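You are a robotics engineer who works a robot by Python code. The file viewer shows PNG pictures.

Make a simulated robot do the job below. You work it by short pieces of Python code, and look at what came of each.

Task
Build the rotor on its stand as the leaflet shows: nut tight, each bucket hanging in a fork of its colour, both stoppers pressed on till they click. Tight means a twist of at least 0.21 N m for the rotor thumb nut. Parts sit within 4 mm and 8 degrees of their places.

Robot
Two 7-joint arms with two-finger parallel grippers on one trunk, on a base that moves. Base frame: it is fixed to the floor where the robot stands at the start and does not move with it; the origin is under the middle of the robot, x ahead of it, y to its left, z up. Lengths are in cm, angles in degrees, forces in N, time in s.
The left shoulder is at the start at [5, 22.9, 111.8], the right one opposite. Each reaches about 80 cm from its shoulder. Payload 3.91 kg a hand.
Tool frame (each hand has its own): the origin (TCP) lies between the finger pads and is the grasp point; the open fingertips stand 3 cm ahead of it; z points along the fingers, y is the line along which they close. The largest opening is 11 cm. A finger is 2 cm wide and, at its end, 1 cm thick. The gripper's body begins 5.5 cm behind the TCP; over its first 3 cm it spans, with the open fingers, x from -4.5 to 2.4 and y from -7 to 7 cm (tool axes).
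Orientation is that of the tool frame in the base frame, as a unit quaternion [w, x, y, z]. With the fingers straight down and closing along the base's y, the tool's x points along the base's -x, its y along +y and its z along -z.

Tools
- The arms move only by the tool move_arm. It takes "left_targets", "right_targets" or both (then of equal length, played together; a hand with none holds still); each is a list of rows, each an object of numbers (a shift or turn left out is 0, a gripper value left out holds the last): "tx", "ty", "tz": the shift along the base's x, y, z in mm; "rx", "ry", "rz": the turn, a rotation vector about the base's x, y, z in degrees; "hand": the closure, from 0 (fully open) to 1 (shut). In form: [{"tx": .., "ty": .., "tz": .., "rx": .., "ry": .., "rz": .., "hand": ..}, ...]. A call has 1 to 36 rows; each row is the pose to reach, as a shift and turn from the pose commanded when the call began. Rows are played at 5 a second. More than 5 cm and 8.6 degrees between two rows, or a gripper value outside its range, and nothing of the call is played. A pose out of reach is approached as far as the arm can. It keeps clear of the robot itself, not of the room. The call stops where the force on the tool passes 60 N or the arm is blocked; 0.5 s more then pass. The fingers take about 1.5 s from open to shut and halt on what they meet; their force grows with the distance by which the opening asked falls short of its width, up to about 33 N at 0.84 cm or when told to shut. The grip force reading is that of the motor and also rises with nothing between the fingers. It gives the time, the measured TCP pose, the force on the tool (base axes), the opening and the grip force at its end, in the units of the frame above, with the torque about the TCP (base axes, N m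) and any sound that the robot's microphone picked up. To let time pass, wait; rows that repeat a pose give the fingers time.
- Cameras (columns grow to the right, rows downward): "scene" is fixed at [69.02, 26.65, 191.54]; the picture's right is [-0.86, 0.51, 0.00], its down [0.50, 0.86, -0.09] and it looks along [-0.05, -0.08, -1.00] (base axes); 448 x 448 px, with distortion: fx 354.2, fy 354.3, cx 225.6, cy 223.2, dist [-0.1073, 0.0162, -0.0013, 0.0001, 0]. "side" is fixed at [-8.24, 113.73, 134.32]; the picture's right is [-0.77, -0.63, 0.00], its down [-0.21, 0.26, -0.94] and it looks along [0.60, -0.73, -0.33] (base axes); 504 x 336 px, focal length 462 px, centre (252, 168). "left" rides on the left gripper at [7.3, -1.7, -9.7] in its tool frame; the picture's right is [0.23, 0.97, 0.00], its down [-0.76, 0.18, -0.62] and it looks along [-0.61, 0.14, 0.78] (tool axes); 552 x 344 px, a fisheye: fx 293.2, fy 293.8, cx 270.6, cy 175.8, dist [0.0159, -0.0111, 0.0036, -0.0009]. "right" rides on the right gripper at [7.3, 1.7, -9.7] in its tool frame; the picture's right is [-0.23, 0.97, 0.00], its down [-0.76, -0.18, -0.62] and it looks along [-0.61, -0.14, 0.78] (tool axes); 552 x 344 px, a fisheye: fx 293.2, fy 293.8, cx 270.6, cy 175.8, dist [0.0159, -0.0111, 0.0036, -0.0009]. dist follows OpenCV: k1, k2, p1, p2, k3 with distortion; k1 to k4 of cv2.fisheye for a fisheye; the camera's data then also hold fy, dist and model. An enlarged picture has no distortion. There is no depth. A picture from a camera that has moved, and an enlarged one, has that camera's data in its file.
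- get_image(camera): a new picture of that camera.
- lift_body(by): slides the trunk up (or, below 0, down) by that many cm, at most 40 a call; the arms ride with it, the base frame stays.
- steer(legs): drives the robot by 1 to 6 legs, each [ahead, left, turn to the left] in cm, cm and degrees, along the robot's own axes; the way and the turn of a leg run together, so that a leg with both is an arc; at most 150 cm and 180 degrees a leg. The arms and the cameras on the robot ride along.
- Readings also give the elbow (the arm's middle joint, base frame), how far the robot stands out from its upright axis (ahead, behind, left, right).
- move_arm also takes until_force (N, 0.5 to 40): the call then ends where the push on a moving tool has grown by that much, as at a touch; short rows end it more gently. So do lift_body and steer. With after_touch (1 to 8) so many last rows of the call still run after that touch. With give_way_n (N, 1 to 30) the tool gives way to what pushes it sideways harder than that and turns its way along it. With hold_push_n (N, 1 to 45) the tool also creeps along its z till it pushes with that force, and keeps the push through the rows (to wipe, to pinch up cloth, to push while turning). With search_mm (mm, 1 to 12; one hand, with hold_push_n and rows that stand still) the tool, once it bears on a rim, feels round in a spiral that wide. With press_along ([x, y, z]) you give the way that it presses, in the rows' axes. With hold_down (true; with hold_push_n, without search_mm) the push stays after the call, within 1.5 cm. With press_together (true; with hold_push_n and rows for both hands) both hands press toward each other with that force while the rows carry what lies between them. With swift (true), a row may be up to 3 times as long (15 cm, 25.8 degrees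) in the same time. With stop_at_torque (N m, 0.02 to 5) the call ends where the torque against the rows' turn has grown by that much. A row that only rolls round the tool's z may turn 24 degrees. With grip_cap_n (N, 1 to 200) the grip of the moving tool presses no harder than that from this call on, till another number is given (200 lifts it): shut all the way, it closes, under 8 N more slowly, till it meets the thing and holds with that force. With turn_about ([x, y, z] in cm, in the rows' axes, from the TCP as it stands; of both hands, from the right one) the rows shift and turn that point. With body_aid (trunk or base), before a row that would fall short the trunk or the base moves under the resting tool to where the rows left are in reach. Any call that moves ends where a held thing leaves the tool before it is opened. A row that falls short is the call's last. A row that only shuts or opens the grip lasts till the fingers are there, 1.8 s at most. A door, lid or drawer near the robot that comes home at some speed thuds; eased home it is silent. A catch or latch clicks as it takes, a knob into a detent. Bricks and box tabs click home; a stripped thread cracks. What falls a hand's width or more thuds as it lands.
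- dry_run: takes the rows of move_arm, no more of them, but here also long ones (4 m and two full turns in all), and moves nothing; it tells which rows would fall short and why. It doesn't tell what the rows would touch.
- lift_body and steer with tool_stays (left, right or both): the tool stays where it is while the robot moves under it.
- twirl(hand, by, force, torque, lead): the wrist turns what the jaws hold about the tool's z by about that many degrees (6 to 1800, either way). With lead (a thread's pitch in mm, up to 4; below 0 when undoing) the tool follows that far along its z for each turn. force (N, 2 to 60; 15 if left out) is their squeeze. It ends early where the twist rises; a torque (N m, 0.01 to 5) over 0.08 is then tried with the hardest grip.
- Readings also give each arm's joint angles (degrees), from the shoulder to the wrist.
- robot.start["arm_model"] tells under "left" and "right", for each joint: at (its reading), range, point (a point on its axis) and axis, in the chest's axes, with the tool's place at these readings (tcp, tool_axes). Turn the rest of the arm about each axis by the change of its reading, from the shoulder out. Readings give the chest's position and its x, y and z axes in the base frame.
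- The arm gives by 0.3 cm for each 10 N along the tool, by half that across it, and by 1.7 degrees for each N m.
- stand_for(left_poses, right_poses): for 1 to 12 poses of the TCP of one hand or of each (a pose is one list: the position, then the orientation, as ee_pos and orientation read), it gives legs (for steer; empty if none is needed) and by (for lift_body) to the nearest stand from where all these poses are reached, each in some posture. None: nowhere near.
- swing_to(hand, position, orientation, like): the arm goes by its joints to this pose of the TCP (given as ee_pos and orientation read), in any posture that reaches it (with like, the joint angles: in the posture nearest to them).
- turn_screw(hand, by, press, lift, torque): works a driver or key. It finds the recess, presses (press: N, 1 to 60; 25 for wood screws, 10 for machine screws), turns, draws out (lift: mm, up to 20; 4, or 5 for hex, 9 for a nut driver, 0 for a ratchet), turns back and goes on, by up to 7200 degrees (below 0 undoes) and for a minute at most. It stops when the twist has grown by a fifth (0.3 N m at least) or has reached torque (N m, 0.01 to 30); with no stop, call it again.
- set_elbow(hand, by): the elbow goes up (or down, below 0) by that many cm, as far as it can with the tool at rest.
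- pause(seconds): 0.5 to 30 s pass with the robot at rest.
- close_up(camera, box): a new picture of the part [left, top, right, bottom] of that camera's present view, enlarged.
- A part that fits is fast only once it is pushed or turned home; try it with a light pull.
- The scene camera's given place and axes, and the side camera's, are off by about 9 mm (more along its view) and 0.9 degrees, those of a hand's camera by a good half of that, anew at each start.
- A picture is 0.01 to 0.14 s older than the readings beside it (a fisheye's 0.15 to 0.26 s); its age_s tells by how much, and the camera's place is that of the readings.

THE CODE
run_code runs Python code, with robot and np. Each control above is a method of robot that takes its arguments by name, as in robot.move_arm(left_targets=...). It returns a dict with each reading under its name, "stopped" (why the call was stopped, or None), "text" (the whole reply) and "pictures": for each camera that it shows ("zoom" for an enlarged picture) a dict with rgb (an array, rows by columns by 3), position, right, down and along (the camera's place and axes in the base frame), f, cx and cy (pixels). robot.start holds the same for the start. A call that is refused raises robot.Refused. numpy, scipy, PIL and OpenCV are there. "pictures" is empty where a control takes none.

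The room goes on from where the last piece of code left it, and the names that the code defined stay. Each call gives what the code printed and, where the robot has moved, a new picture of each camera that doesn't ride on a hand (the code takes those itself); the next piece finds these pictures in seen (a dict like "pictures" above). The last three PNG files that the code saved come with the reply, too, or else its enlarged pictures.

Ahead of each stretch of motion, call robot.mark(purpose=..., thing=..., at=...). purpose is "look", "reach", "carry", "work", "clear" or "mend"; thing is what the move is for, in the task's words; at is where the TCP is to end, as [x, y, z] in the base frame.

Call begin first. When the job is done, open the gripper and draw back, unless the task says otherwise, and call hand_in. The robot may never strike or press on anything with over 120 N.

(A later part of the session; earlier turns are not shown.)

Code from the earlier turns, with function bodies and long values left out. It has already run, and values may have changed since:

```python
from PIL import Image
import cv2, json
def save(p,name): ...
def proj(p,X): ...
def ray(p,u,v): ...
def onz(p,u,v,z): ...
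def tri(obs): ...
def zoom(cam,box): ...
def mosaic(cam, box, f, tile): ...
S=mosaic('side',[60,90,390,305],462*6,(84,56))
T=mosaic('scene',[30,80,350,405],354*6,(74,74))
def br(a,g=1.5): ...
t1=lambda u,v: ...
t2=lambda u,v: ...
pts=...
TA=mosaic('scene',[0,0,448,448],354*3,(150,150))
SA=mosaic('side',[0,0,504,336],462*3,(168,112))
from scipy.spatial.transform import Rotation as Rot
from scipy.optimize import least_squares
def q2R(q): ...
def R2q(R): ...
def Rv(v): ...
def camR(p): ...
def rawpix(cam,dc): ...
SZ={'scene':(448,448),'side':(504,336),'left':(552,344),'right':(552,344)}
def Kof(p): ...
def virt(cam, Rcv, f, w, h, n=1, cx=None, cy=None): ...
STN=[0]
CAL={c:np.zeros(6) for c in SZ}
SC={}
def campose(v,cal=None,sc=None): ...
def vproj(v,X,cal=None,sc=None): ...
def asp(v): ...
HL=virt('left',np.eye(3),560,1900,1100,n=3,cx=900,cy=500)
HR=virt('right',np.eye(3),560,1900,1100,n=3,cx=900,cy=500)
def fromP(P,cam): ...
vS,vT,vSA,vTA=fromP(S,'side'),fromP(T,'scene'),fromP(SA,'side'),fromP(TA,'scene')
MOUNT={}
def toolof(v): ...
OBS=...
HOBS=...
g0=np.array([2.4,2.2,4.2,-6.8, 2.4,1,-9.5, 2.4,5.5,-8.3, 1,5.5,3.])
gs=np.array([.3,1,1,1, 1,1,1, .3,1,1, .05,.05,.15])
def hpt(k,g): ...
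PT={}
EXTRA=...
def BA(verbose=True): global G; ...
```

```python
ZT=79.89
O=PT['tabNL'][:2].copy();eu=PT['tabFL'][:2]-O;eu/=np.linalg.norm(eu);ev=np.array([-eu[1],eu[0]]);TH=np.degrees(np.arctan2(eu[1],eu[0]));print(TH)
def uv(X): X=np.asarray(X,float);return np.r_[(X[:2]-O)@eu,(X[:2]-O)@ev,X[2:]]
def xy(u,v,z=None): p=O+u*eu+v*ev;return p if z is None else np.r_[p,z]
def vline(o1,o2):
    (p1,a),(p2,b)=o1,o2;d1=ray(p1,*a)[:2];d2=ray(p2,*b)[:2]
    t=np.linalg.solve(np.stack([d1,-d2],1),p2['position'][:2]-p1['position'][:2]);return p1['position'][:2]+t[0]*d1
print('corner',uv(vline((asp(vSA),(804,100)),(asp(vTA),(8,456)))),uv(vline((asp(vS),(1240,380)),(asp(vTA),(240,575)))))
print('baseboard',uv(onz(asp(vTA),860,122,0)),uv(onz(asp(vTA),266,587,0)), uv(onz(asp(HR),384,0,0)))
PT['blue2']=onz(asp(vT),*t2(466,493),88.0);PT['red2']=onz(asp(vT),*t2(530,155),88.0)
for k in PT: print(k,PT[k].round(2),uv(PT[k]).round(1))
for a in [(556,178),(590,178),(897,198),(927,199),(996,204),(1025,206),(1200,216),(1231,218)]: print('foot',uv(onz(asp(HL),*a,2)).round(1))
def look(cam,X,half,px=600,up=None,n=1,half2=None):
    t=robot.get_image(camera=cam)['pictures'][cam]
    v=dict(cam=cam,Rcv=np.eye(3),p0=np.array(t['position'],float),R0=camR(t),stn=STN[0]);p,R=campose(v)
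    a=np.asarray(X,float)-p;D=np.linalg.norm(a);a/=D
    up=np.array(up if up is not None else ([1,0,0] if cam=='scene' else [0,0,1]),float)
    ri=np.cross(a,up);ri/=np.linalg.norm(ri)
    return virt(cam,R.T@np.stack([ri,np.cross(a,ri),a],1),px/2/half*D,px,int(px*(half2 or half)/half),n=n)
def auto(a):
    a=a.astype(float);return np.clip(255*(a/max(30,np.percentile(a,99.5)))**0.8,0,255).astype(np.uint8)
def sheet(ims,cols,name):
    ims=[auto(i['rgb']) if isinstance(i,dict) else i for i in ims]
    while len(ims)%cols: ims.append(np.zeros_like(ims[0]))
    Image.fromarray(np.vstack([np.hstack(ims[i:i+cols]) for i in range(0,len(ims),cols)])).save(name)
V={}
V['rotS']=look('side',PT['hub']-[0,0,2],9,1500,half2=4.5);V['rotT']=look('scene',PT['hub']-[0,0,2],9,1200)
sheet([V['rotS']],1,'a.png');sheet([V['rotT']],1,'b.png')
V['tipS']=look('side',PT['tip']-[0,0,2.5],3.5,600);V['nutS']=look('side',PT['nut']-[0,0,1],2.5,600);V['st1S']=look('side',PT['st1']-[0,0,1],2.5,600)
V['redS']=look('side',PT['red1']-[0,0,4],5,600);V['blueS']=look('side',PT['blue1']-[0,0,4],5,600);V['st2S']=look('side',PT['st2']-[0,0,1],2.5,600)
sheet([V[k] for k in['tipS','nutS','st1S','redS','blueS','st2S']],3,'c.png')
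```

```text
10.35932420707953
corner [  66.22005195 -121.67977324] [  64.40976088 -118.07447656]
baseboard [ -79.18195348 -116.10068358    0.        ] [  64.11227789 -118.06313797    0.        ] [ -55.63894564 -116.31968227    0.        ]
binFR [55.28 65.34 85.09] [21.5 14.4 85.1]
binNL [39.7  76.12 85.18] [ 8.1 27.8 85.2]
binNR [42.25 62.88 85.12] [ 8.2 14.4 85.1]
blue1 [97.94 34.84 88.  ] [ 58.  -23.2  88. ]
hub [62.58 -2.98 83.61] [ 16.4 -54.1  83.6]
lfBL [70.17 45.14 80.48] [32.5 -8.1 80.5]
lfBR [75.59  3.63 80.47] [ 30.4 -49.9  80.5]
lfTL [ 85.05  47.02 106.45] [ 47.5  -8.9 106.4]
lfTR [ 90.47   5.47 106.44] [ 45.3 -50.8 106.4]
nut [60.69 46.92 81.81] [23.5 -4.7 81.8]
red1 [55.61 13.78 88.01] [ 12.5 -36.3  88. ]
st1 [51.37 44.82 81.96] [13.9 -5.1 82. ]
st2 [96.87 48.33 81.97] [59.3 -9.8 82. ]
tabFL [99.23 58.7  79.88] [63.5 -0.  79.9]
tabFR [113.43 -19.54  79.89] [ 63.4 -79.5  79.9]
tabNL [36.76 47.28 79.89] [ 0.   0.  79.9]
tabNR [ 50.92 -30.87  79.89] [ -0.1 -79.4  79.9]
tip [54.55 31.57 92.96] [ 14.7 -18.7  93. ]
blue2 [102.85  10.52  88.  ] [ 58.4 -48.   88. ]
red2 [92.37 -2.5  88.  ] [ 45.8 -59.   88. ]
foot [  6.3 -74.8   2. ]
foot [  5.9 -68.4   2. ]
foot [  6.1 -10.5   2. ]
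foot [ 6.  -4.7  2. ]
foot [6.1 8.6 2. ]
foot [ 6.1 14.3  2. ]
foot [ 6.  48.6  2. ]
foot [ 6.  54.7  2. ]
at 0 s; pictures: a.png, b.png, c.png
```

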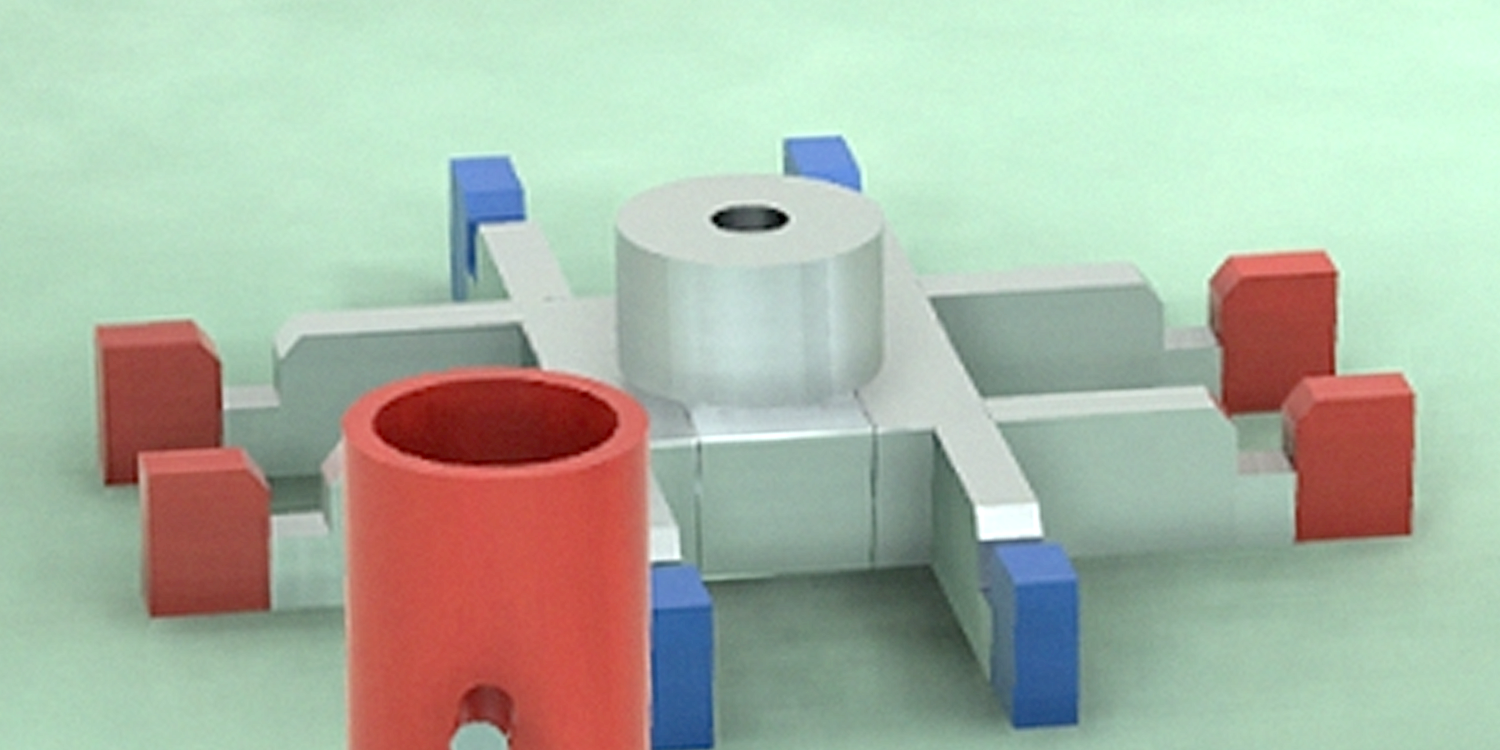

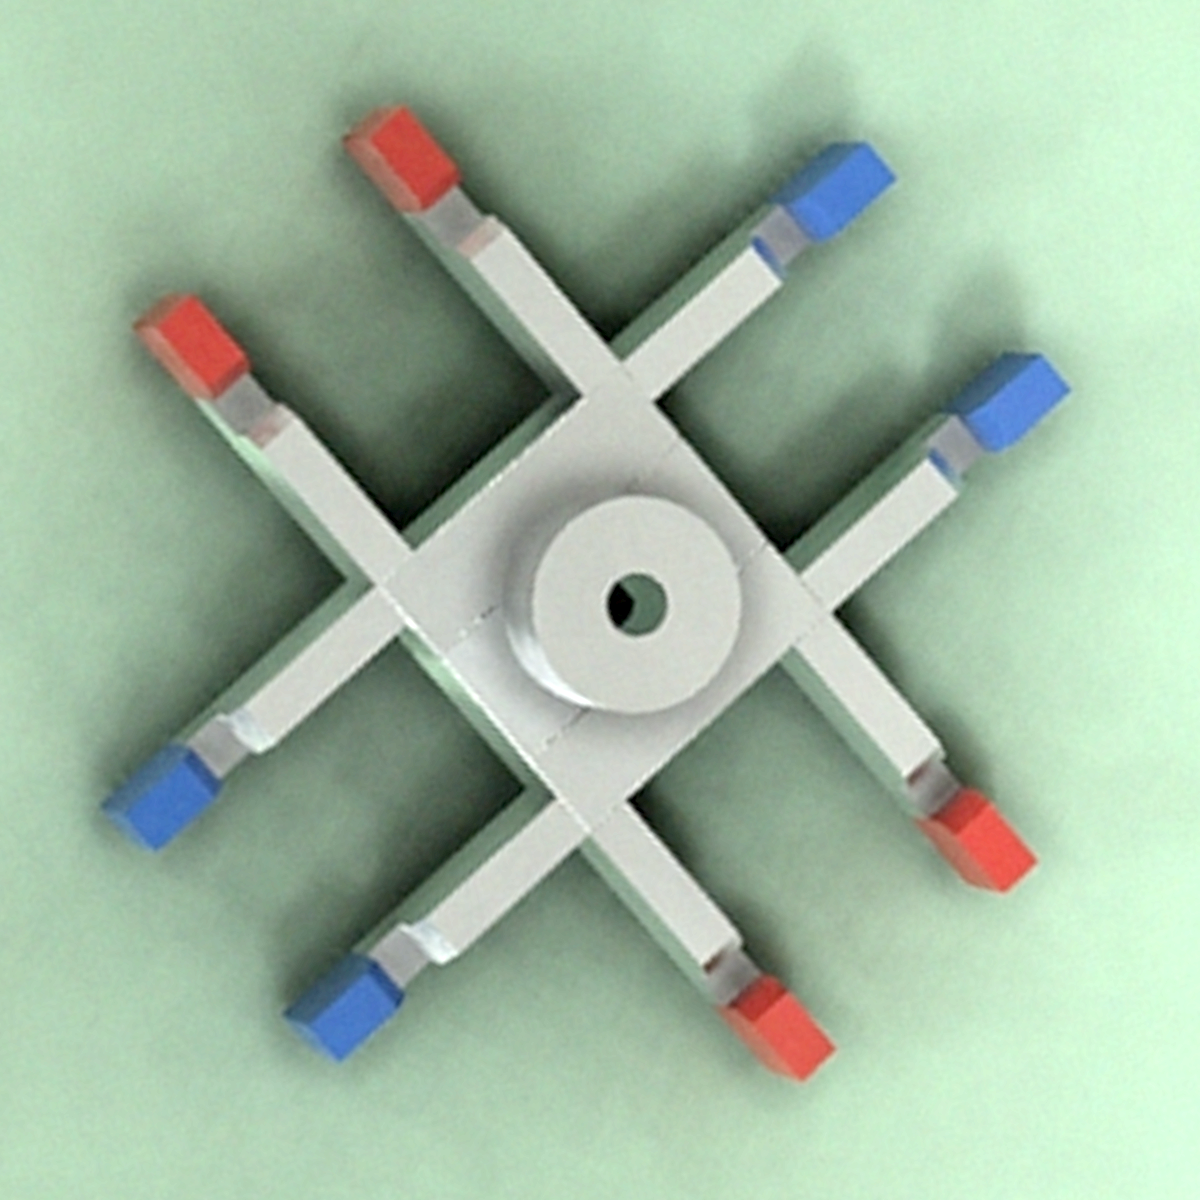

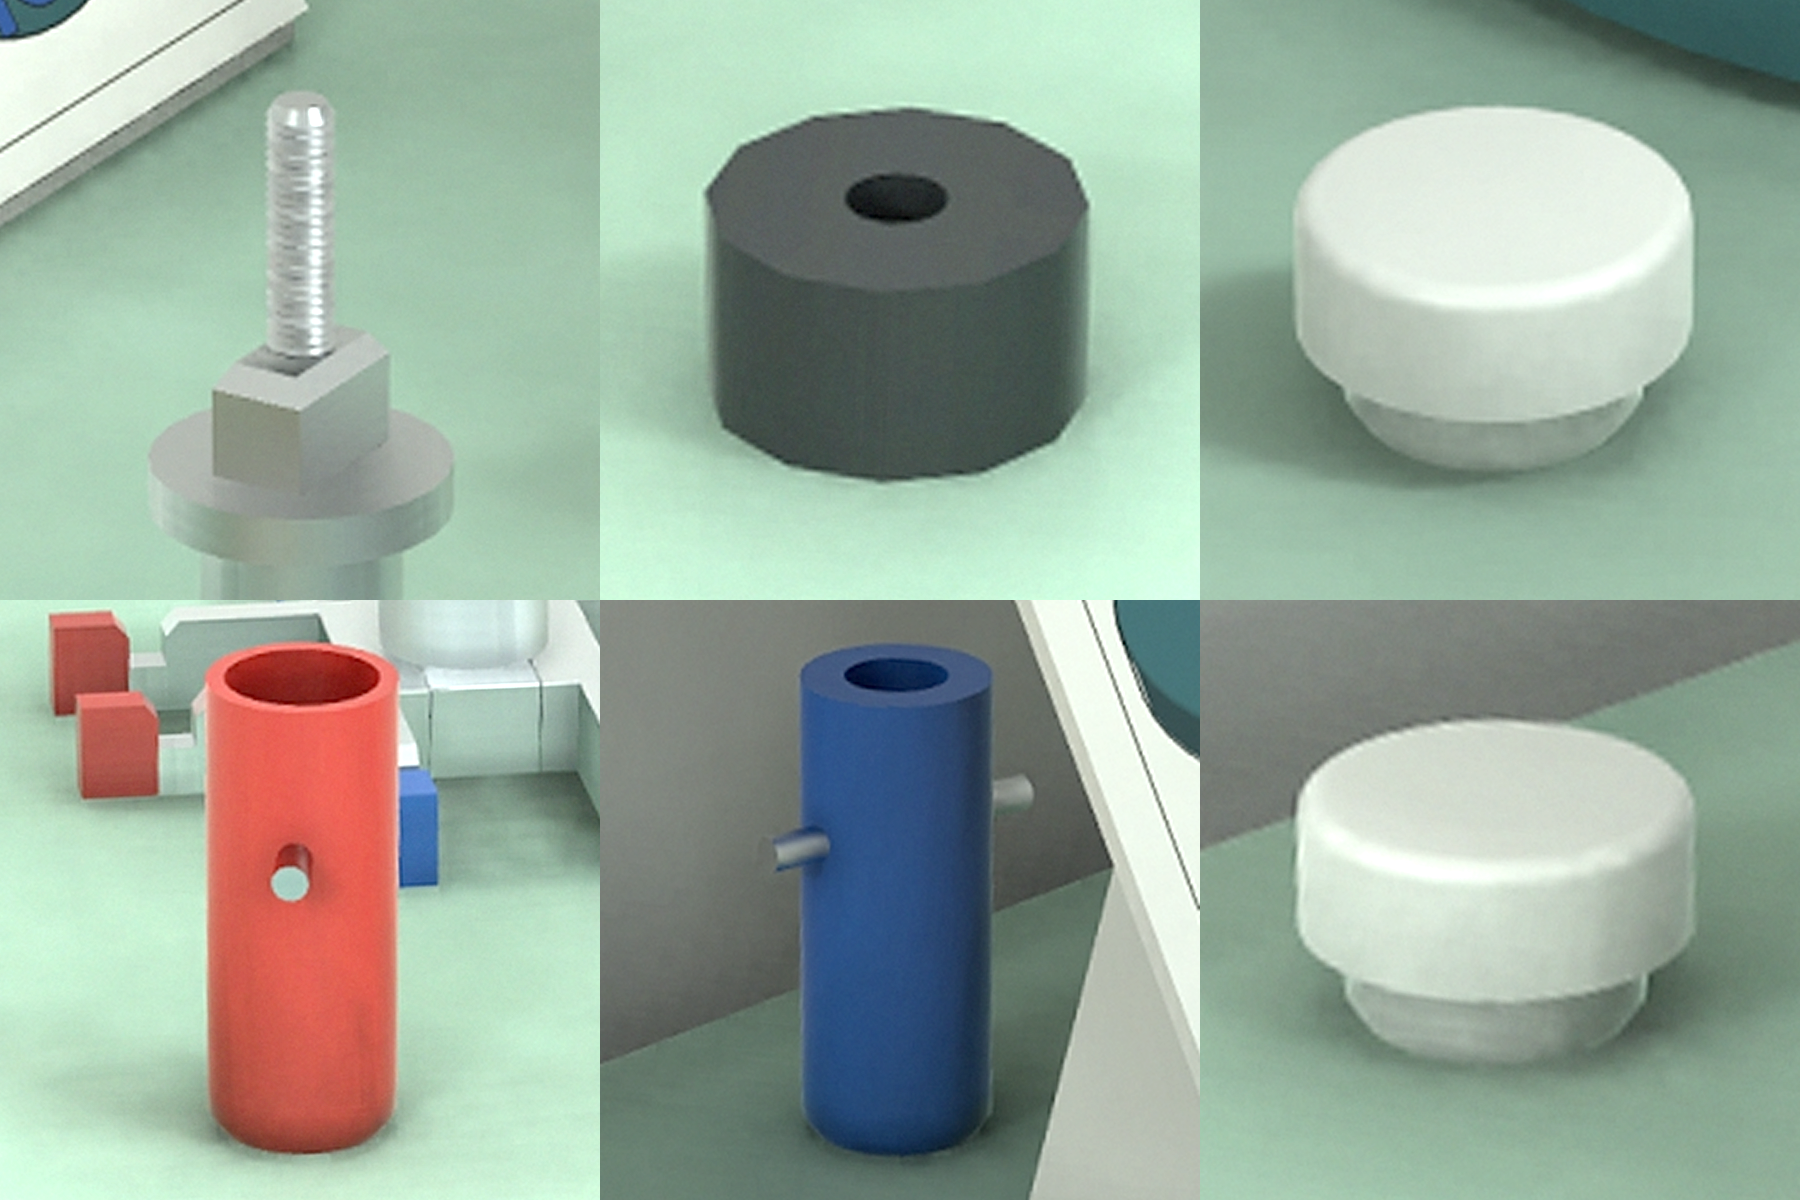

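```python
def draw(v,polys,img=None,col=(255,255,0)):
    im=(auto(v['rgb']) if img is None else img).copy()
    for P in polys:
        q=vproj(v,np.atleast_2d(P))
        if len(q)==1: cv2.drawMarker(im,tuple(int(round(a)) for a in q[0]),col,cv2.MARKER_CROSS,12,1)
        else: cv2.polylines(im,[np.round(np.clip(q,-1e4,1e4)*16).astype(np.int32)],False,col,1,cv2.LINE_AA,4)
    return im
def circ(c,r,R=np.eye(3),n=49):
    a=np.linspace(0,2*np.pi,n);return np.asarray(c)+(R@np.stack([r*np.cos(a),r*np.sin(a),0*a])).T
pL,RL=toolof(HL);pR,RR=toolof(HR)
V['hS']=look('side',pL+[-3,0,10],17,1100);V['hT']=look('scene',pL+[0,0,10],17,1100);V['hRT']=look('scene',[20,-3,105],32,1400,n=2)
def handpolys(p,R):
    out=[np.array([p+R@[0,0,3],p+R@[0,0,-19]]),p+R@[7.33,0,-9.7]]
    for z in (-5.5,-8.5): out.append(np.array([p+R@[x,y,z] for x,y in[(-4.5,-7),(2.4,-7),(2.4,7),(-4.5,7),(-4.5,-7)]]))
    return out
sheet([draw(V['hS'],handpolys(pL,RL))],1,'a.png');sheet([draw(V['hT'],handpolys(pL,RL))],1,'b.png')
sheet([draw(V['hRT'],handpolys(pR,RR)+[np.array([[0,0,z] for z in(0,140)])]+[np.array([0,0,z]) for z in range(50,140,10)])],1,'c.png')
```

```text
at 0 s; pictures: a.png, b.png, c.png
```

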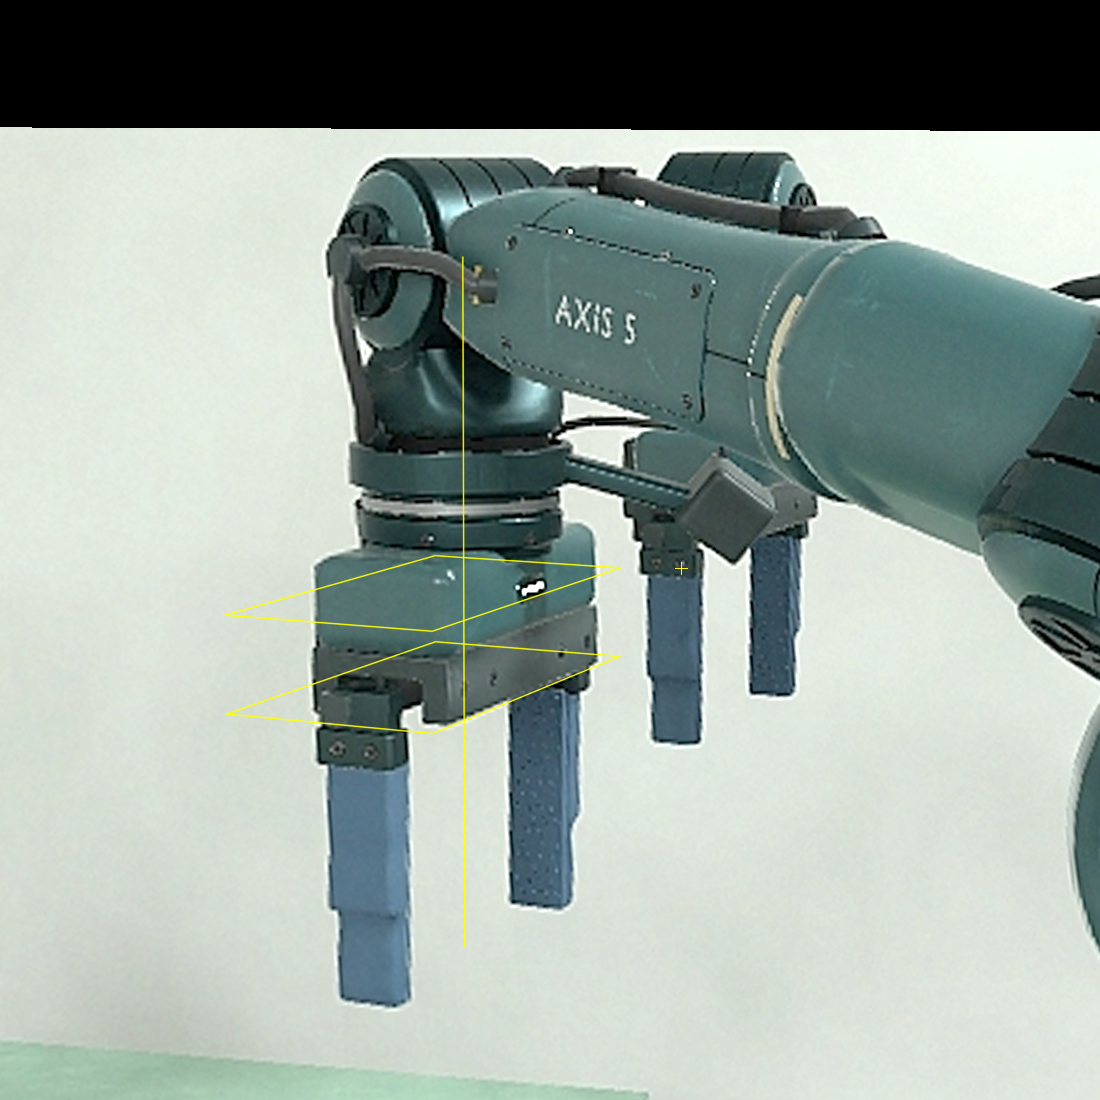

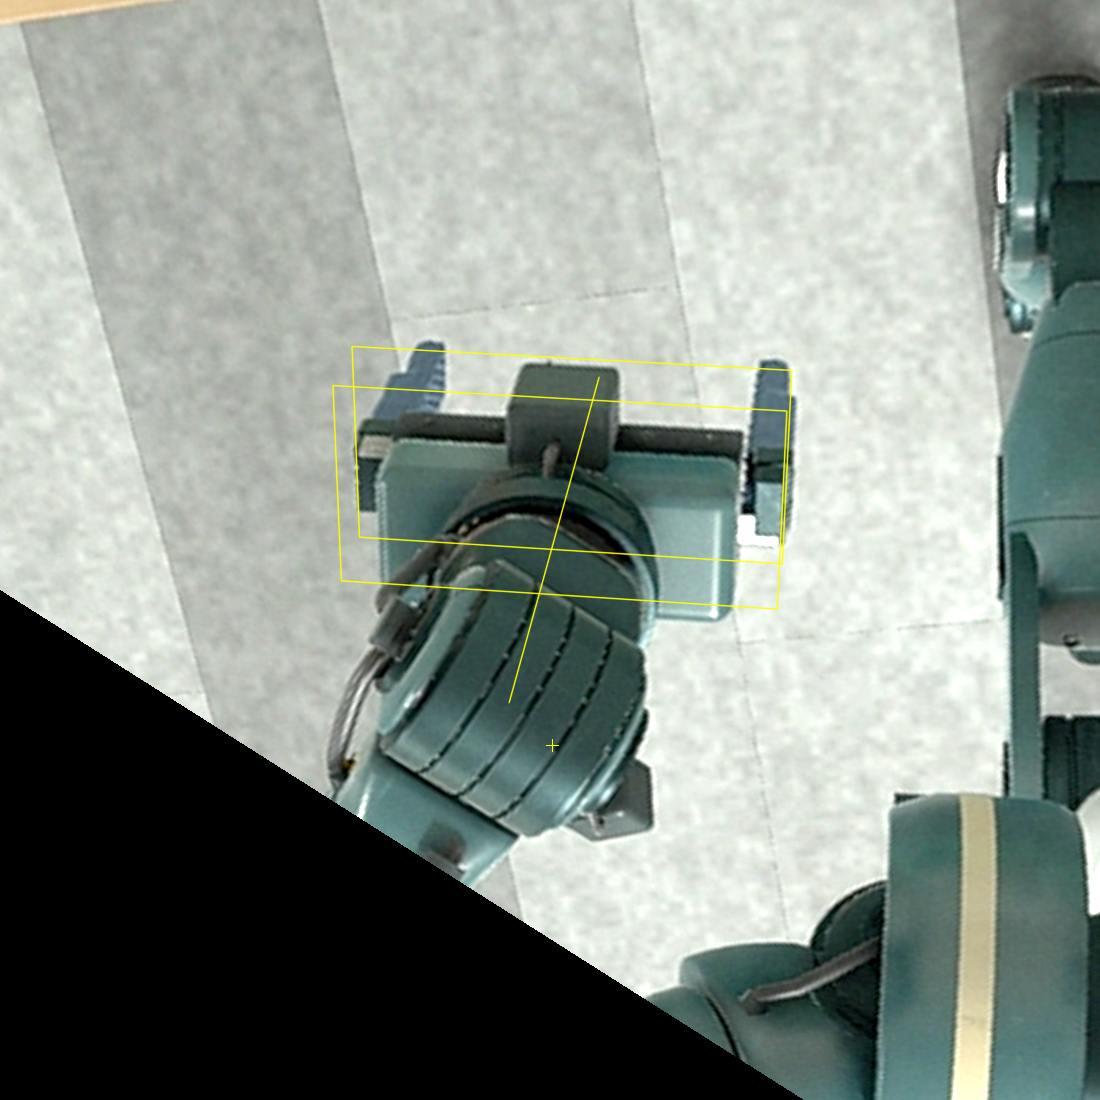

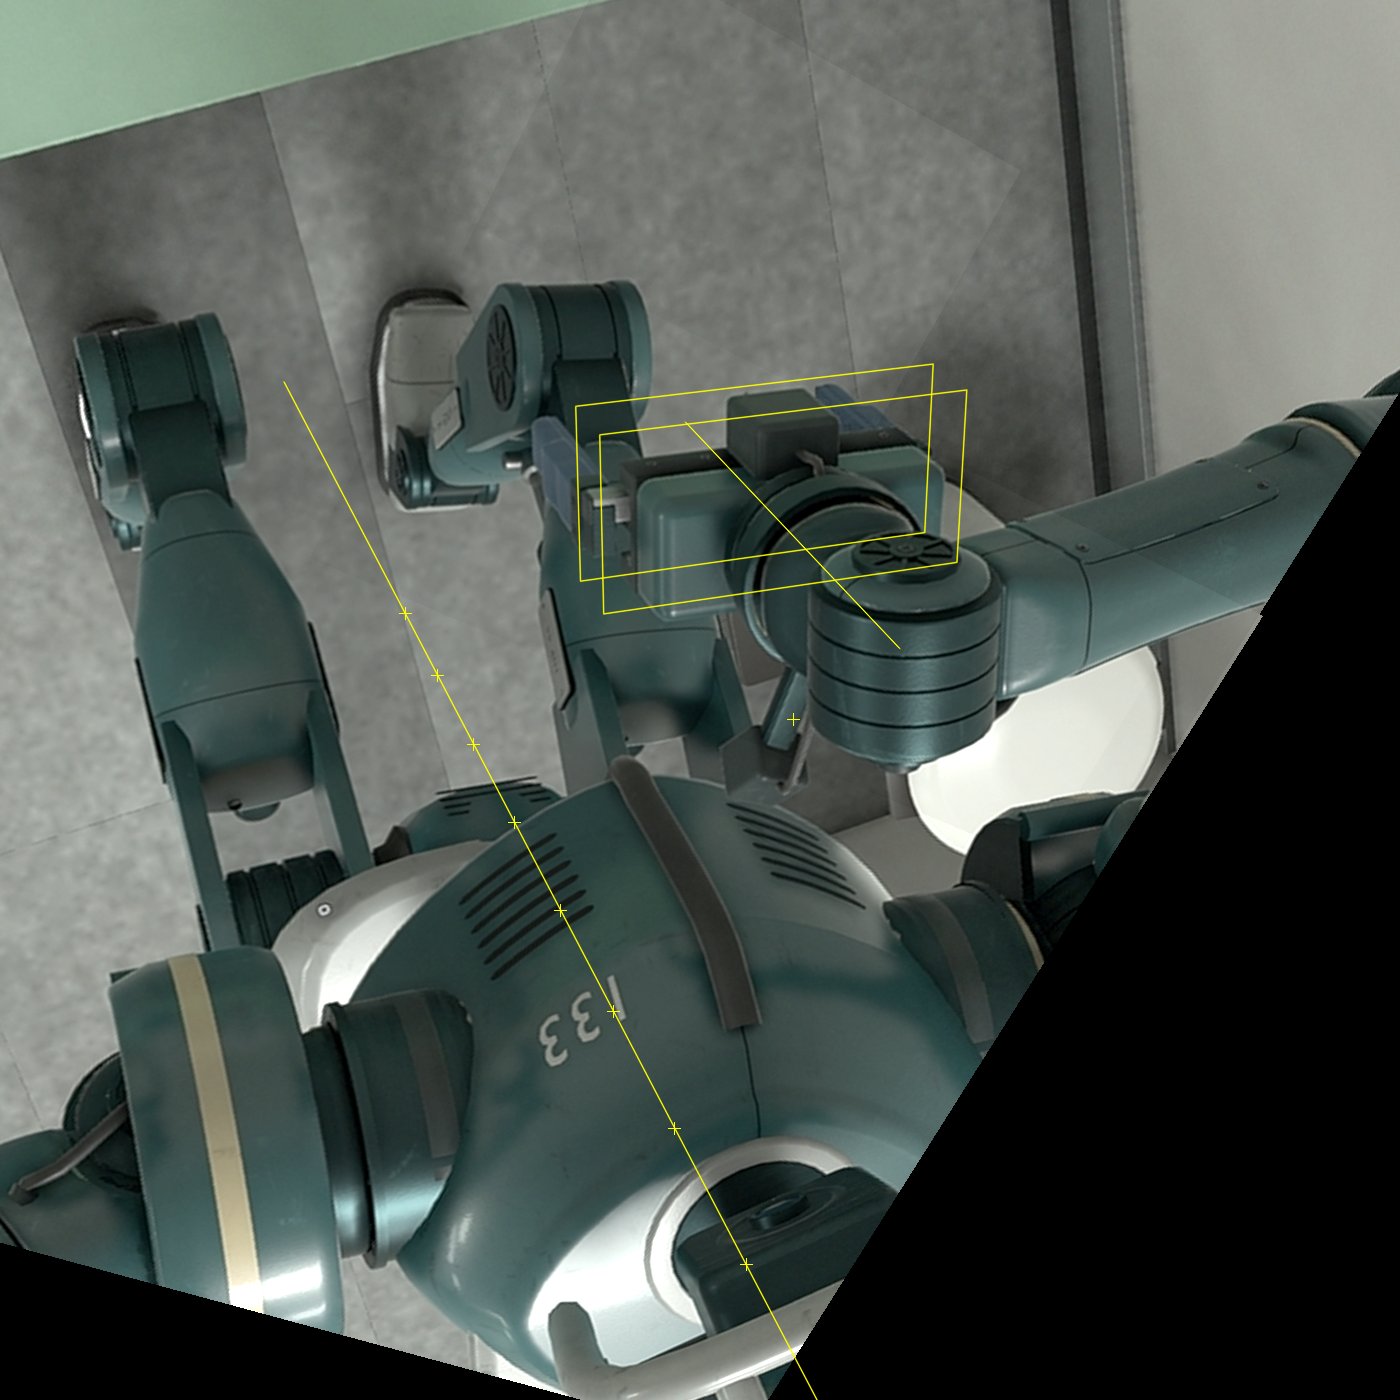

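```python
p=asp(V['hRT'])
pm={k:(np.array(v)*[1,-1,1] if k in('position','right','down','along') else v) for k,v in p.items()}
def ony(p,u,v,y):
    d=ray(p,u,v); return p['position']+d*(y-p['position'][1])/d[1]
for n,a,b in [('knee inner',(205,318),(517,287)),('knee outer',(90,335),(625,283)),('fork inner',(322,685),(595,652)),('fork outer',(175,725),(722,640)),('neck of thigh',(205,402),(556,365)),('plate',(313,622),(545,590)),('vent',(553,835),(730,803)),('vent2',(495,977),(863,906))]:
    X,e=tri([(p,*a),(pm,*b)]);print(n,X.round(1),np.round(e,1))
print('foot',onz(p,425,292,1).round(1),onz(p,380,350,1).round(1))
for n,a,y in[('stripe bottom',(625,760),0),('stripe top',(742,1025),0),('stripe mid',(705,900),0),('pelvis front',(490,783),0),('hip drum',(285,865),11),('waist ring',(480,842),3),('waist ring',(480,842),0),('ring side',(275,950),12),('ring side',(275,950),15)]: print(n,ony(p,*a,y).round(1))
ps=asp(vSA)
for n,a,y in[('stripe bottom',(1425,503),0),('chest front',(1403,420),0),('belly',(1510,515),0),('knee',(1325,990),-11),('thigh',(1508,855),-11),('thigh',(1430,925),-11)]: print('S',n,ony(ps,*a,y).round(1))
print('cam',RL.T@(tri([(asp(V['hS']),727,510),(asp(V['hT']),603,795)])[0]-pL))
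AM=robot.start['arm_model']
def fk(h,q):
    m=AM[h];R=np.eye(3);t=np.zeros(3);P=[];A=[]
    for i in range(7):
        a=np.array(m['axis'][i]);a=a/np.linalg.norm(a);c=np.array(m['point'][i])
        P.append(R@c+t);A.append(R@a)
        Ri=cv2.Rodrigues(a*np.radians(q[i]-m['at'][i]))[0]
        t=t+R@(c-Ri@c);R=R@Ri
    return R@np.array(m['tcp'])+t,R@np.array(m['tool_axes']).T,np.array(P),np.array(A)
for h in AM:
    for e in(2,10,20,30,40,60,144):
        _,R,P,A=fk(h,[0,0,0,e,0,0,0]);print(h,e,P[[1,3,5]].round(1).tolist(),np.linalg.norm(P[5]-P[1]).round(1))
```

```text
knee inner [20.2 10.8 42.8] [0. 0.]
knee outer [20.  18.4 43.6] [0.1 0.1]
fork inner [ 4.1  8.7 67.6] [0.2 0.2]
fork outer [ 2.7 17.6 66.5] [0.1 0.1]
neck of thigh [16.3 11.9 48.3] [0.1 0.1]
plate [ 4.7  7.7 59.3] [0. 0.]
vent [ 14.6   4.3 105.6] [0. 0.]
vent2 [ 11.6   8.7 111.5] [0. 0.]
foot [  7.1 -12.9   1. ] [ 2.2 -8.6  1. ]
stripe bottom [ 16.3   0.  102.9]
stripe top [ 12.3   0.  119.2]
stripe mid [ 15.6   0.  114.5]
pelvis front [-0.6  0.  74.2]
hip drum [-13.2  11.   58.9]
waist ring [ 1.6  3.  84.1]
waist ring [-6.9  0.  70.4]
ring side [-21.4  12.   56.6]
ring side [-3.  15.  84.3]
S stripe bottom [16.4  0.  98. ]
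S chest front [ 19.    0.  104.3]
S belly [10.4  0.  98.3]
S knee [ 20.4 -11.   42.9]
S thigh [  7.3 -11.   63.9]
S thigh [ 12.3 -11.   54.3]
cam [  8.07792414  -1.8658807  -11.28641695]
left 2 [[5.0, 22.9, 0.0], [7.0, 22.9, -31.0], [6.0, 22.9, -61.0]] 61.1
left 10 [[5.0, 22.9, 0.0], [7.0, 22.9, -31.0], [10.2, 22.9, -60.9]] 61.1
left 20 [[5.0, 22.9, 0.0], [7.0, 22.9, -31.0], [15.4, 22.9, -59.9]] 60.8
left 30 [[5.0, 22.9, 0.0], [7.0, 22.9, -31.0], [20.3, 22.9, -58.0]] 60.0
left 40 [[5.0, 22.9, 0.0], [7.0, 22.9, -31.0], [24.7, 22.9, -55.3]] 58.7
left 60 [[5.0, 22.9, 0.0], [7.0, 22.9, -31.0], [32.0, 22.9, -47.7]] 54.8
left 144 [[5.0, 22.9, 0.0], [7.0, 22.9, -31.0], [26.3, 22.9, -7.9]] 22.7
right 2 [[5.0, -22.9, 0.0], [7.0, -22.9, -31.0], [6.0, -22.9, -61.1]] 61.1
right 10 [[5.0, -22.9, 0.0], [7.0, -22.9, -31.0], [10.2, -22.9, -60.9]] 61.1
right 20 [[5.0, -22.9, 0.0], [7.0, -22.9, -31.0], [15.4, -22.9, -59.9]] 60.8
right 30 [[5.0, -22.9, 0.0], [7.0, -22.9, -31.0], [20.3, -22.9, -58.0]] 60.0
right 40 [[5.0, -22.9, 0.0], [7.0, -22.9, -31.0], [24.8, -22.9, -55.3]] 58.7
right 60 [[5.0, -22.9, 0.0], [7.0, -22.9, -31.0], [32.0, -22.9, -47.7]] 54.8
right 144 [[5.0, -22.9, 0.0], [7.0, -22.9, -31.0], [26.2, -22.9, -7.9]] 22.7
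at 0 s; pictures: none, as the robot has not moved
```

```python
def Rz(a): return Rv([0,0,a])
DOWN=np.diag([-1.,1,-1])
def Rd(yaw): return Rz(yaw)@DOWN
def ik(h,p,R,q0,elbow=None,we=0.02):
    lo,hi=np.array(AM[h]['range']).T
    def f(q):
        t,Rt,P,A=fk(h,q);r=[t-p,cv2.Rodrigues(Rt@R.T)[0].ravel()*30]
        r.append((q-q0)*0.002 if elbow is None else (P[3]-elbow)*we)
        return np.concatenate(r)
    o=least_squares(f,np.clip(q0,lo+1.01,hi-1.01),bounds=(lo+1,hi-1),max_nfev=60)
    return o.x,np.linalg.norm(o.fun[:6])
# analytic family over the elbow swivel
Z={h:fk(h,np.zeros(7)) for h in AM}
def eul(R,axes):
    # R = prod rot(axis_i,q_i) with axes along +-x,y,z ; both solutions
    idx=[int(np.argmax(np.abs(a))) for a in axes];sg=np.array([np.sign(a[i]) for a,i in zip(axes,idx)])
    e=Rot.from_matrix(R).as_euler(''.join('XYZ'[i] for i in idx),degrees=True)
    e2=np.array([e[0]+180,-e[1] if idx[0]==idx[2] else 180-e[1],e[2]+180])
    return [((x*sg+180)%360)-180 for x in(e,e2)]
ET={h:np.array([[e,np.linalg.norm(fk(h,[0,0,0,e,0,0,0])[2][5]-Z[h][2][1])] for e in np.arange(8,144.1,1)]) for h in AM}
def fam(h,p,R,sw=range(-180,180,10)):
    lo,hi=np.array(AM[h]['range']).T;s=Z[h][2][1];w=p-19*R[:,2];D=np.linalg.norm(w-s)
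    if D>ET[h][0,1] or D<ET[h][-1,1]: return []
    e=np.interp(-D,-ET[h][:,1],ET[h][:,0]);_,_,P,_=fk(h,[0,0,0,e,0,0,0])
    def fr(a,b):
        a=a/np.linalg.norm(a);b=b-a*(a@b);b/=np.linalg.norm(b);return np.stack([a,b,np.cross(a,b)],1)
    F0=fr(P[5]-s,P[3]-s);F1=fr(w-s,np.array([0,0,1.]));out=[]
    for a in sw:  # 0 = elbow up, + = outward
        Rs=Rv(F1[:,0]*a*(-1 if h=='left' else 1))@F1@F0.T
        for q3 in eul(Rs,Z[h][3][:3]):
            if (q3<lo[:3]).any() or (q3>hi[:3]).any(): continue
            Rw=(Rs@Rv(Z[h][3][3]*e)).T@R@Z[h][1].T
            for qw in eul(Rw,Z[h][3][4:]):
                q=np.r_[q3,e,qw]
                if (q>=lo).all() and (q<=hi).all(): out.append((a,q))
    return out
def handsph(h,w=5):
    sy=-1 if h=='left' else 1;L=[]
    for z in(-11,-13,-15): L.append([0,0,z,3.8])
    for y in np.linspace(-4.2,4.2,5):
        for x in(-1,1):
            for z in(-6.9,-8.7): L.append([x,y,z,1.9])
    L+=[[-3.1,0,-7.3,2.1],[-3.1,0,-9.3,2.1],[8.1,sy*1.9,-11.3,2.3],[5,sy*1.2,-12,1]]
    for s in(-1,1):
        for z in(2.2,1,-.5,-2,-3.5,-5): L.append([0,s*(w/2+.6),z,1.2 if z>0 else 1.4])
    return np.array(L)
def spheres(h,q,base,w=5):
    t,R,P,A=fk(h,q);H=handsph(h,w);L=[np.c_[t+H[:,:3]@R.T,H[:,3]]]
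    L.append([np.r_[P[5]+A[5]*s,3.6] for s in(-1.8,0,1.8)])
    d=(P[4]-P[5]);d/=np.linalg.norm(d)
    L.append([np.r_[P[5]+d*s,3.7+s*0.035] for s in np.arange(3,30,1.5)])
    L.append([np.r_[P[3]+(P[1]-P[3])*s,6] for s in np.linspace(0,1,8)])
    Sx=np.vstack(L);c,hd=base;Sx[:,:3]=Sx[:,:3]@Rz(hd).T+c;return Sx
def sdbox(X,c,Rb,hs):
    d=np.abs((X-c)@Rb)-hs;return np.linalg.norm(np.maximum(d,0),axis=1)+np.minimum(d.max(1),0)
UW=65.5
def clear(Sx):
    a=PT['lfTL']-PT['lfTR'];b=(PT['lfTL']+PT['lfTR']-PT['lfBL']-PT['lfBR'])/2;la,lb=np.linalg.norm(a),np.linalg.norm(b);a/=la;b-=a*(a@b);b/=np.linalg.norm(b);n=np.cross(a,b)
    c=np.mean([PT[k] for k in('lfTL','lfTR','lfBL','lfBR')],0)+n*0.2
    dl=sdbox(Sx[:,:3],c,np.stack([a,b,n],1),np.array([la/2,lb/2,.35]))-Sx[:,3]
    dw=UW-(Sx[:,:2]-O)@eu-Sx[:,3];nh=len(handsph('left'))
    return dict(lfhand=dl[:nh].min().round(1),lfarm=dl[nh:].min().round(1),wall=dw.min().round(1))
def stance(rel,shv,zc,h='left',margin=2):
    # rel: heading relative to the table's normal; shoulder at table coordinate v
    Rr=Rz(rel)[:2,:2];d=max((Rr@np.array(c))[0] for c in[(3,18.3),(3,-18.3),(4.5,13),(4.5,-13),(-14,19),(-14,-19)])+margin
    s=Rr@np.array([5,22.9 if h=='left' else -22.9]);return xy(-d,shv-s[1],zc),TH+rel
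def loc(base,p,R): c,hd=base;return Rz(-hd)@(p-c),Rz(-hd)@R
for k in('blue1','blue2'):
  for rel in(-30,-45,-60):
    for zc in(112,120,126):
        b=stance(rel,-36,zc);p=PT[k]+[0,0,1.2];R=Rd(TH)
        F=fam('left',*loc(b,p,R),sw=[0,30,60,90])
        print(k,rel,zc,uv(b[0]).round(1),[(a,float(clear(spheres('left',q,b))['lfarm'])) for a,q in F if q[5]<0],[q.round() for a,q in F if a==30 and q[5]<0])
  print(clear(spheres('left',F[0][1],b)))
r=robot.dry_run(left_targets=[dict(tx=240,ty=-40,tz=-100)]);print(r)
```

```text
blue1 -30 112 [-13.7 -53.3 112. ] [(30, 2.2), (60, 0.5), (90, -1.7)] [array([-63., 128.,  10.,  47., 147., -66.,   0.])]
blue1 -30 120 [-13.7 -53.3 120. ] [(60, 1.6), (90, -0.3)] []
blue1 -30 126 [-13.7 -53.3 126. ] [(30, 3.1), (60, 2.1), (90, 0.8)] [array([  83.,   50., -146.,   29.,  147.,  -60.,   -4.])]
blue1 -45 112 [-17.1 -48.7 112. ] [(30, 2.4), (60, 0.7), (90, -1.7)] [array([-46., 116.,  -9.,  51., 146., -64.,   1.])]
blue1 -45 120 [-17.1 -48.7 120. ] [(60, 1.8), (90, -0.3)] []
blue1 -45 126 [-17.1 -48.7 126. ] [(30, 3.5), (60, 2.4), (90, 0.8)] [array([  83.,   66., -145.,   34.,  146.,  -58.,   -3.])]
blue1 -60 112 [-19.3 -43.1 112. ] [(30, 2.5), (30, 2.5), (60, 0.8), (90, -1.7)] [array([169.,  71., 134.,  52., 146., -64.,   1.]), array([-11., 109., -46.,  52., 146., -64.,   1.])]
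blue1 -60 120 [-19.3 -43.1 120. ] [(30, 3.4), (60, 1.9), (90, -0.3)] [array([-35., 100., -25.,  46., 145., -58.,   1.])]
blue1 -60 126 [-19.3 -43.1 126. ] [(30, 3.6), (60, 2.5), (90, 0.8)] [array([  77.,   82., -139.,   37.,  145.,  -57.,   -2.])]
{'lfhand': np.float64(2.9), 'lfarm': np.float64(3.6), 'wall': np.float64(2.4)}
blue2 -30 112 [-13.7 -53.3 112. ] [(60, 1.3), (90, -1.6)] []
blue2 -30 120 [-13.7 -53.3 120. ] [(60, 2.6), (90, 0.3)] []
blue2 -30 126 [-13.7 -53.3 126. ] [(60, 2.9), (90, 1.5)] []
blue2 -45 112 [-17.1 -48.7 112. ] [(60, 1.5), (90, -1.6)] []
blue2 -45 120 [-17.1 -48.7 120. ] [(60, 2.8), (90, 0.3)] []
blue2 -45 126 [-17.1 -48.7 126. ] [(60, 3.3), (90, 1.6)] []
blue2 -60 112 [-19.3 -43.1 112. ] [(30, 3.5), (60, 1.6), (90, -1.6)] [array([-57., 124.,   3.,  51., 146., -64.,  26.])]
blue2 -60 120 [-19.3 -43.1 120. ] [(60, 3.0), (90, 0.3)] []
blue2 -60 126 [-19.3 -43.1 126. ] [(60, 3.5), (90, 1.6)] []
{'lfhand': np.float64(4.4), 'lfarm': np.float64(3.5), 'wall': np.float64(1.9)}
{'stopped': None, 'text': 'every row is in reach', 'every row is in reach': '', 'pictures': {}}
at 0 s; pictures: scene, side
```

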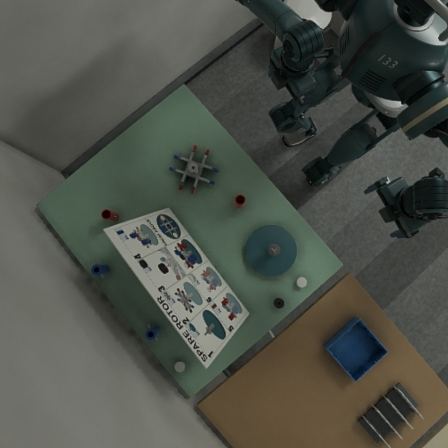

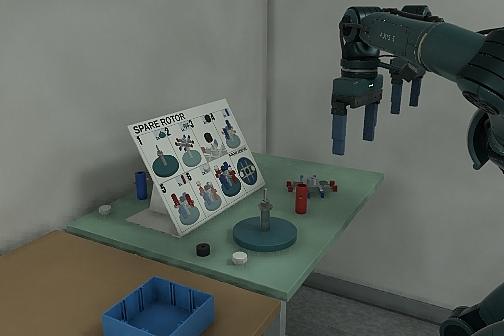

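```python
p=asp(V['rotT'])
pk=[(160,325),(195,296),(370,137),(405,107),(866,142),(896,179),(1042,353),(1071,389),(1038,860),(1003,893),(836,1049),(800,1081),(340,1062),(308,1026),(157,850),(127,814)]
X=np.array([onz(p,*a,ZT+2) for a in pk])
def rm(x):
    M=np.array([Rz(x[2]-90*k)@[x[3],y,0] for k in range(4) for y in(x[5],x[4],-x[4],-x[5])]);return (M[:,:2]+x[:2]-X[:,:2]).ravel()
o=least_squares(rm,[62.5,-3,40,7.5,1.75,2.45]);print(o.x.round(3),o.fun.std());ROT0=o.x
def rotor(c,R):
    out=[]
    for k in range(4):
        for y in(-2.45,-1.75,1.75,2.45):
            out.append(np.array([c+R@Rz(90*k)@[x,y,z] for x,z in[(2.45,2),(5.1,2),(5.35,1.75),(5.35,.9),(6.1,.9),(6.1,1.75),(6.35,2),(7.5,2),(7.5,0),(2.45,0)]]))
    return out+[circ(c+R@[0,0,3.8],1.6,R),circ(c+R@[0,0,3.8],.46,R),circ(c+R@[0,0,2],1.6,R)]
sheet([draw(V['rotS'],rotor(np.r_[ROT0[:2],ZT],Rz(ROT0[2])),col=(0,0,0))],1,'a.png')
for k in('blue1','blue2','red1','red2'): V[k+'T']=look('scene',PT[k]-[0,0,2.6],3.5,500)
V['keyT']=look('scene',PT['tip']-[0,0,3.5],2,500);V['nutT']=look('scene',PT['nut'],2.2,500)
sheet([V[k+'T'] for k in('blue1','blue2','red1','red2','key','nut')],3,'b.png')
```

```text
[62.613 -2.992 40.92   7.554  1.759  2.476] 0.01712121627072351
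Traceback (most recent call last):
  File "code13", line 17, in <module>
    sheet([V[k+'T'] for k in('blue1','blue2','red1','red2','key','nut')],3,'b.png')
    ~~~~~^^^^^^^^^^^^^^^^^^^^^^^^^^^^^^^^^^^^^^^^^^^^^^^^^^^^^^^^^^^^^^^^^^^^^^^^^^
  File "code9", line 26, in sheet
    Image.fromarray(np.vstack([np.hstack(ims[i:i+cols]) for i in range(0,len(ims),cols)])).save(name)
                               ~~~~~~~~~^^^^^^^^^^^^^^^
ValueError: all the input array dimensions except for the concatenation axis must match exactly, but along dimension 0, the array at index 0 has size 500 and the array at index 2 has size 499
at 0 s; pictures: a.png
```

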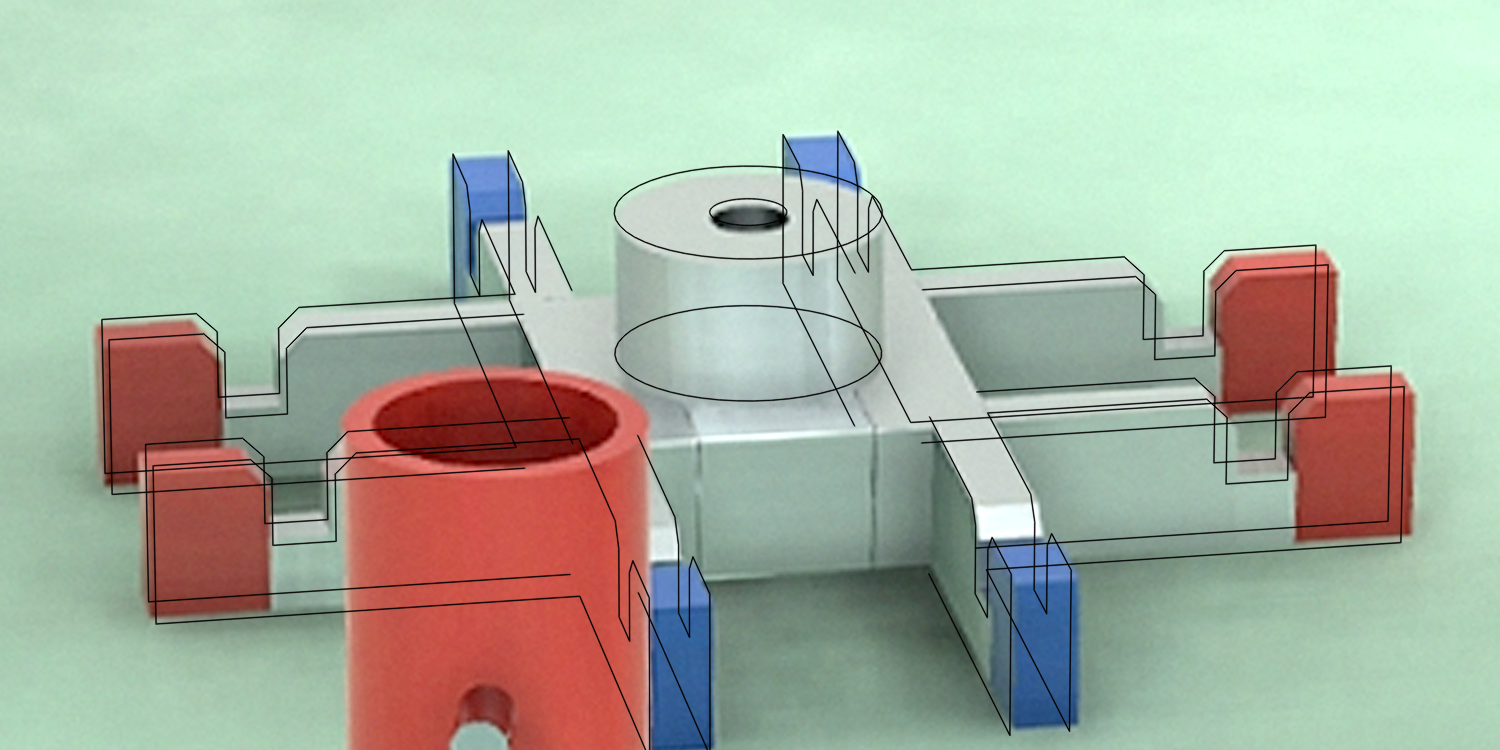

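```python
ZT=79.96
def sheet(ims,cols,name):
    ims=[auto(i['rgb']) if isinstance(i,dict) else i for i in ims]
    H=max(i.shape[0] for i in ims);W=max(i.shape[1] for i in ims)
    ims=[np.pad(i,((0,H-i.shape[0]),(0,W-i.shape[1]),(0,0))) for i in ims]
    while len(ims)%cols: ims.append(np.zeros_like(ims[0]))
    Image.fromarray(np.vstack([np.hstack(ims[i:i+cols]) for i in range(0,len(ims),cols)])).save(name)
def rotor(c,R):
    out=[]
    for k in range(4):
        for y in(-2.47,-1.77,1.77,2.47):
            out.append(np.array([c+R@Rz(90*k)@[x,y,z] for x,z in[(2.47,1.8),(5.17,1.8),(5.42,1.55),(5.42,.9),(6.18,.9),(6.18,1.55),(6.43,1.8),(7.58,1.8),(7.58,0),(2.47,0)]]))
    return out+[circ(c+R@[0,0,3.63],1.6,R),circ(c+R@[0,0,3.63],.46,R)]
sheet([V[k+'T'] for k in('blue1','blue2','red1','red2','key','nut')],3,'b.png')
```

```text
at 0 s; pictures: b.png
```

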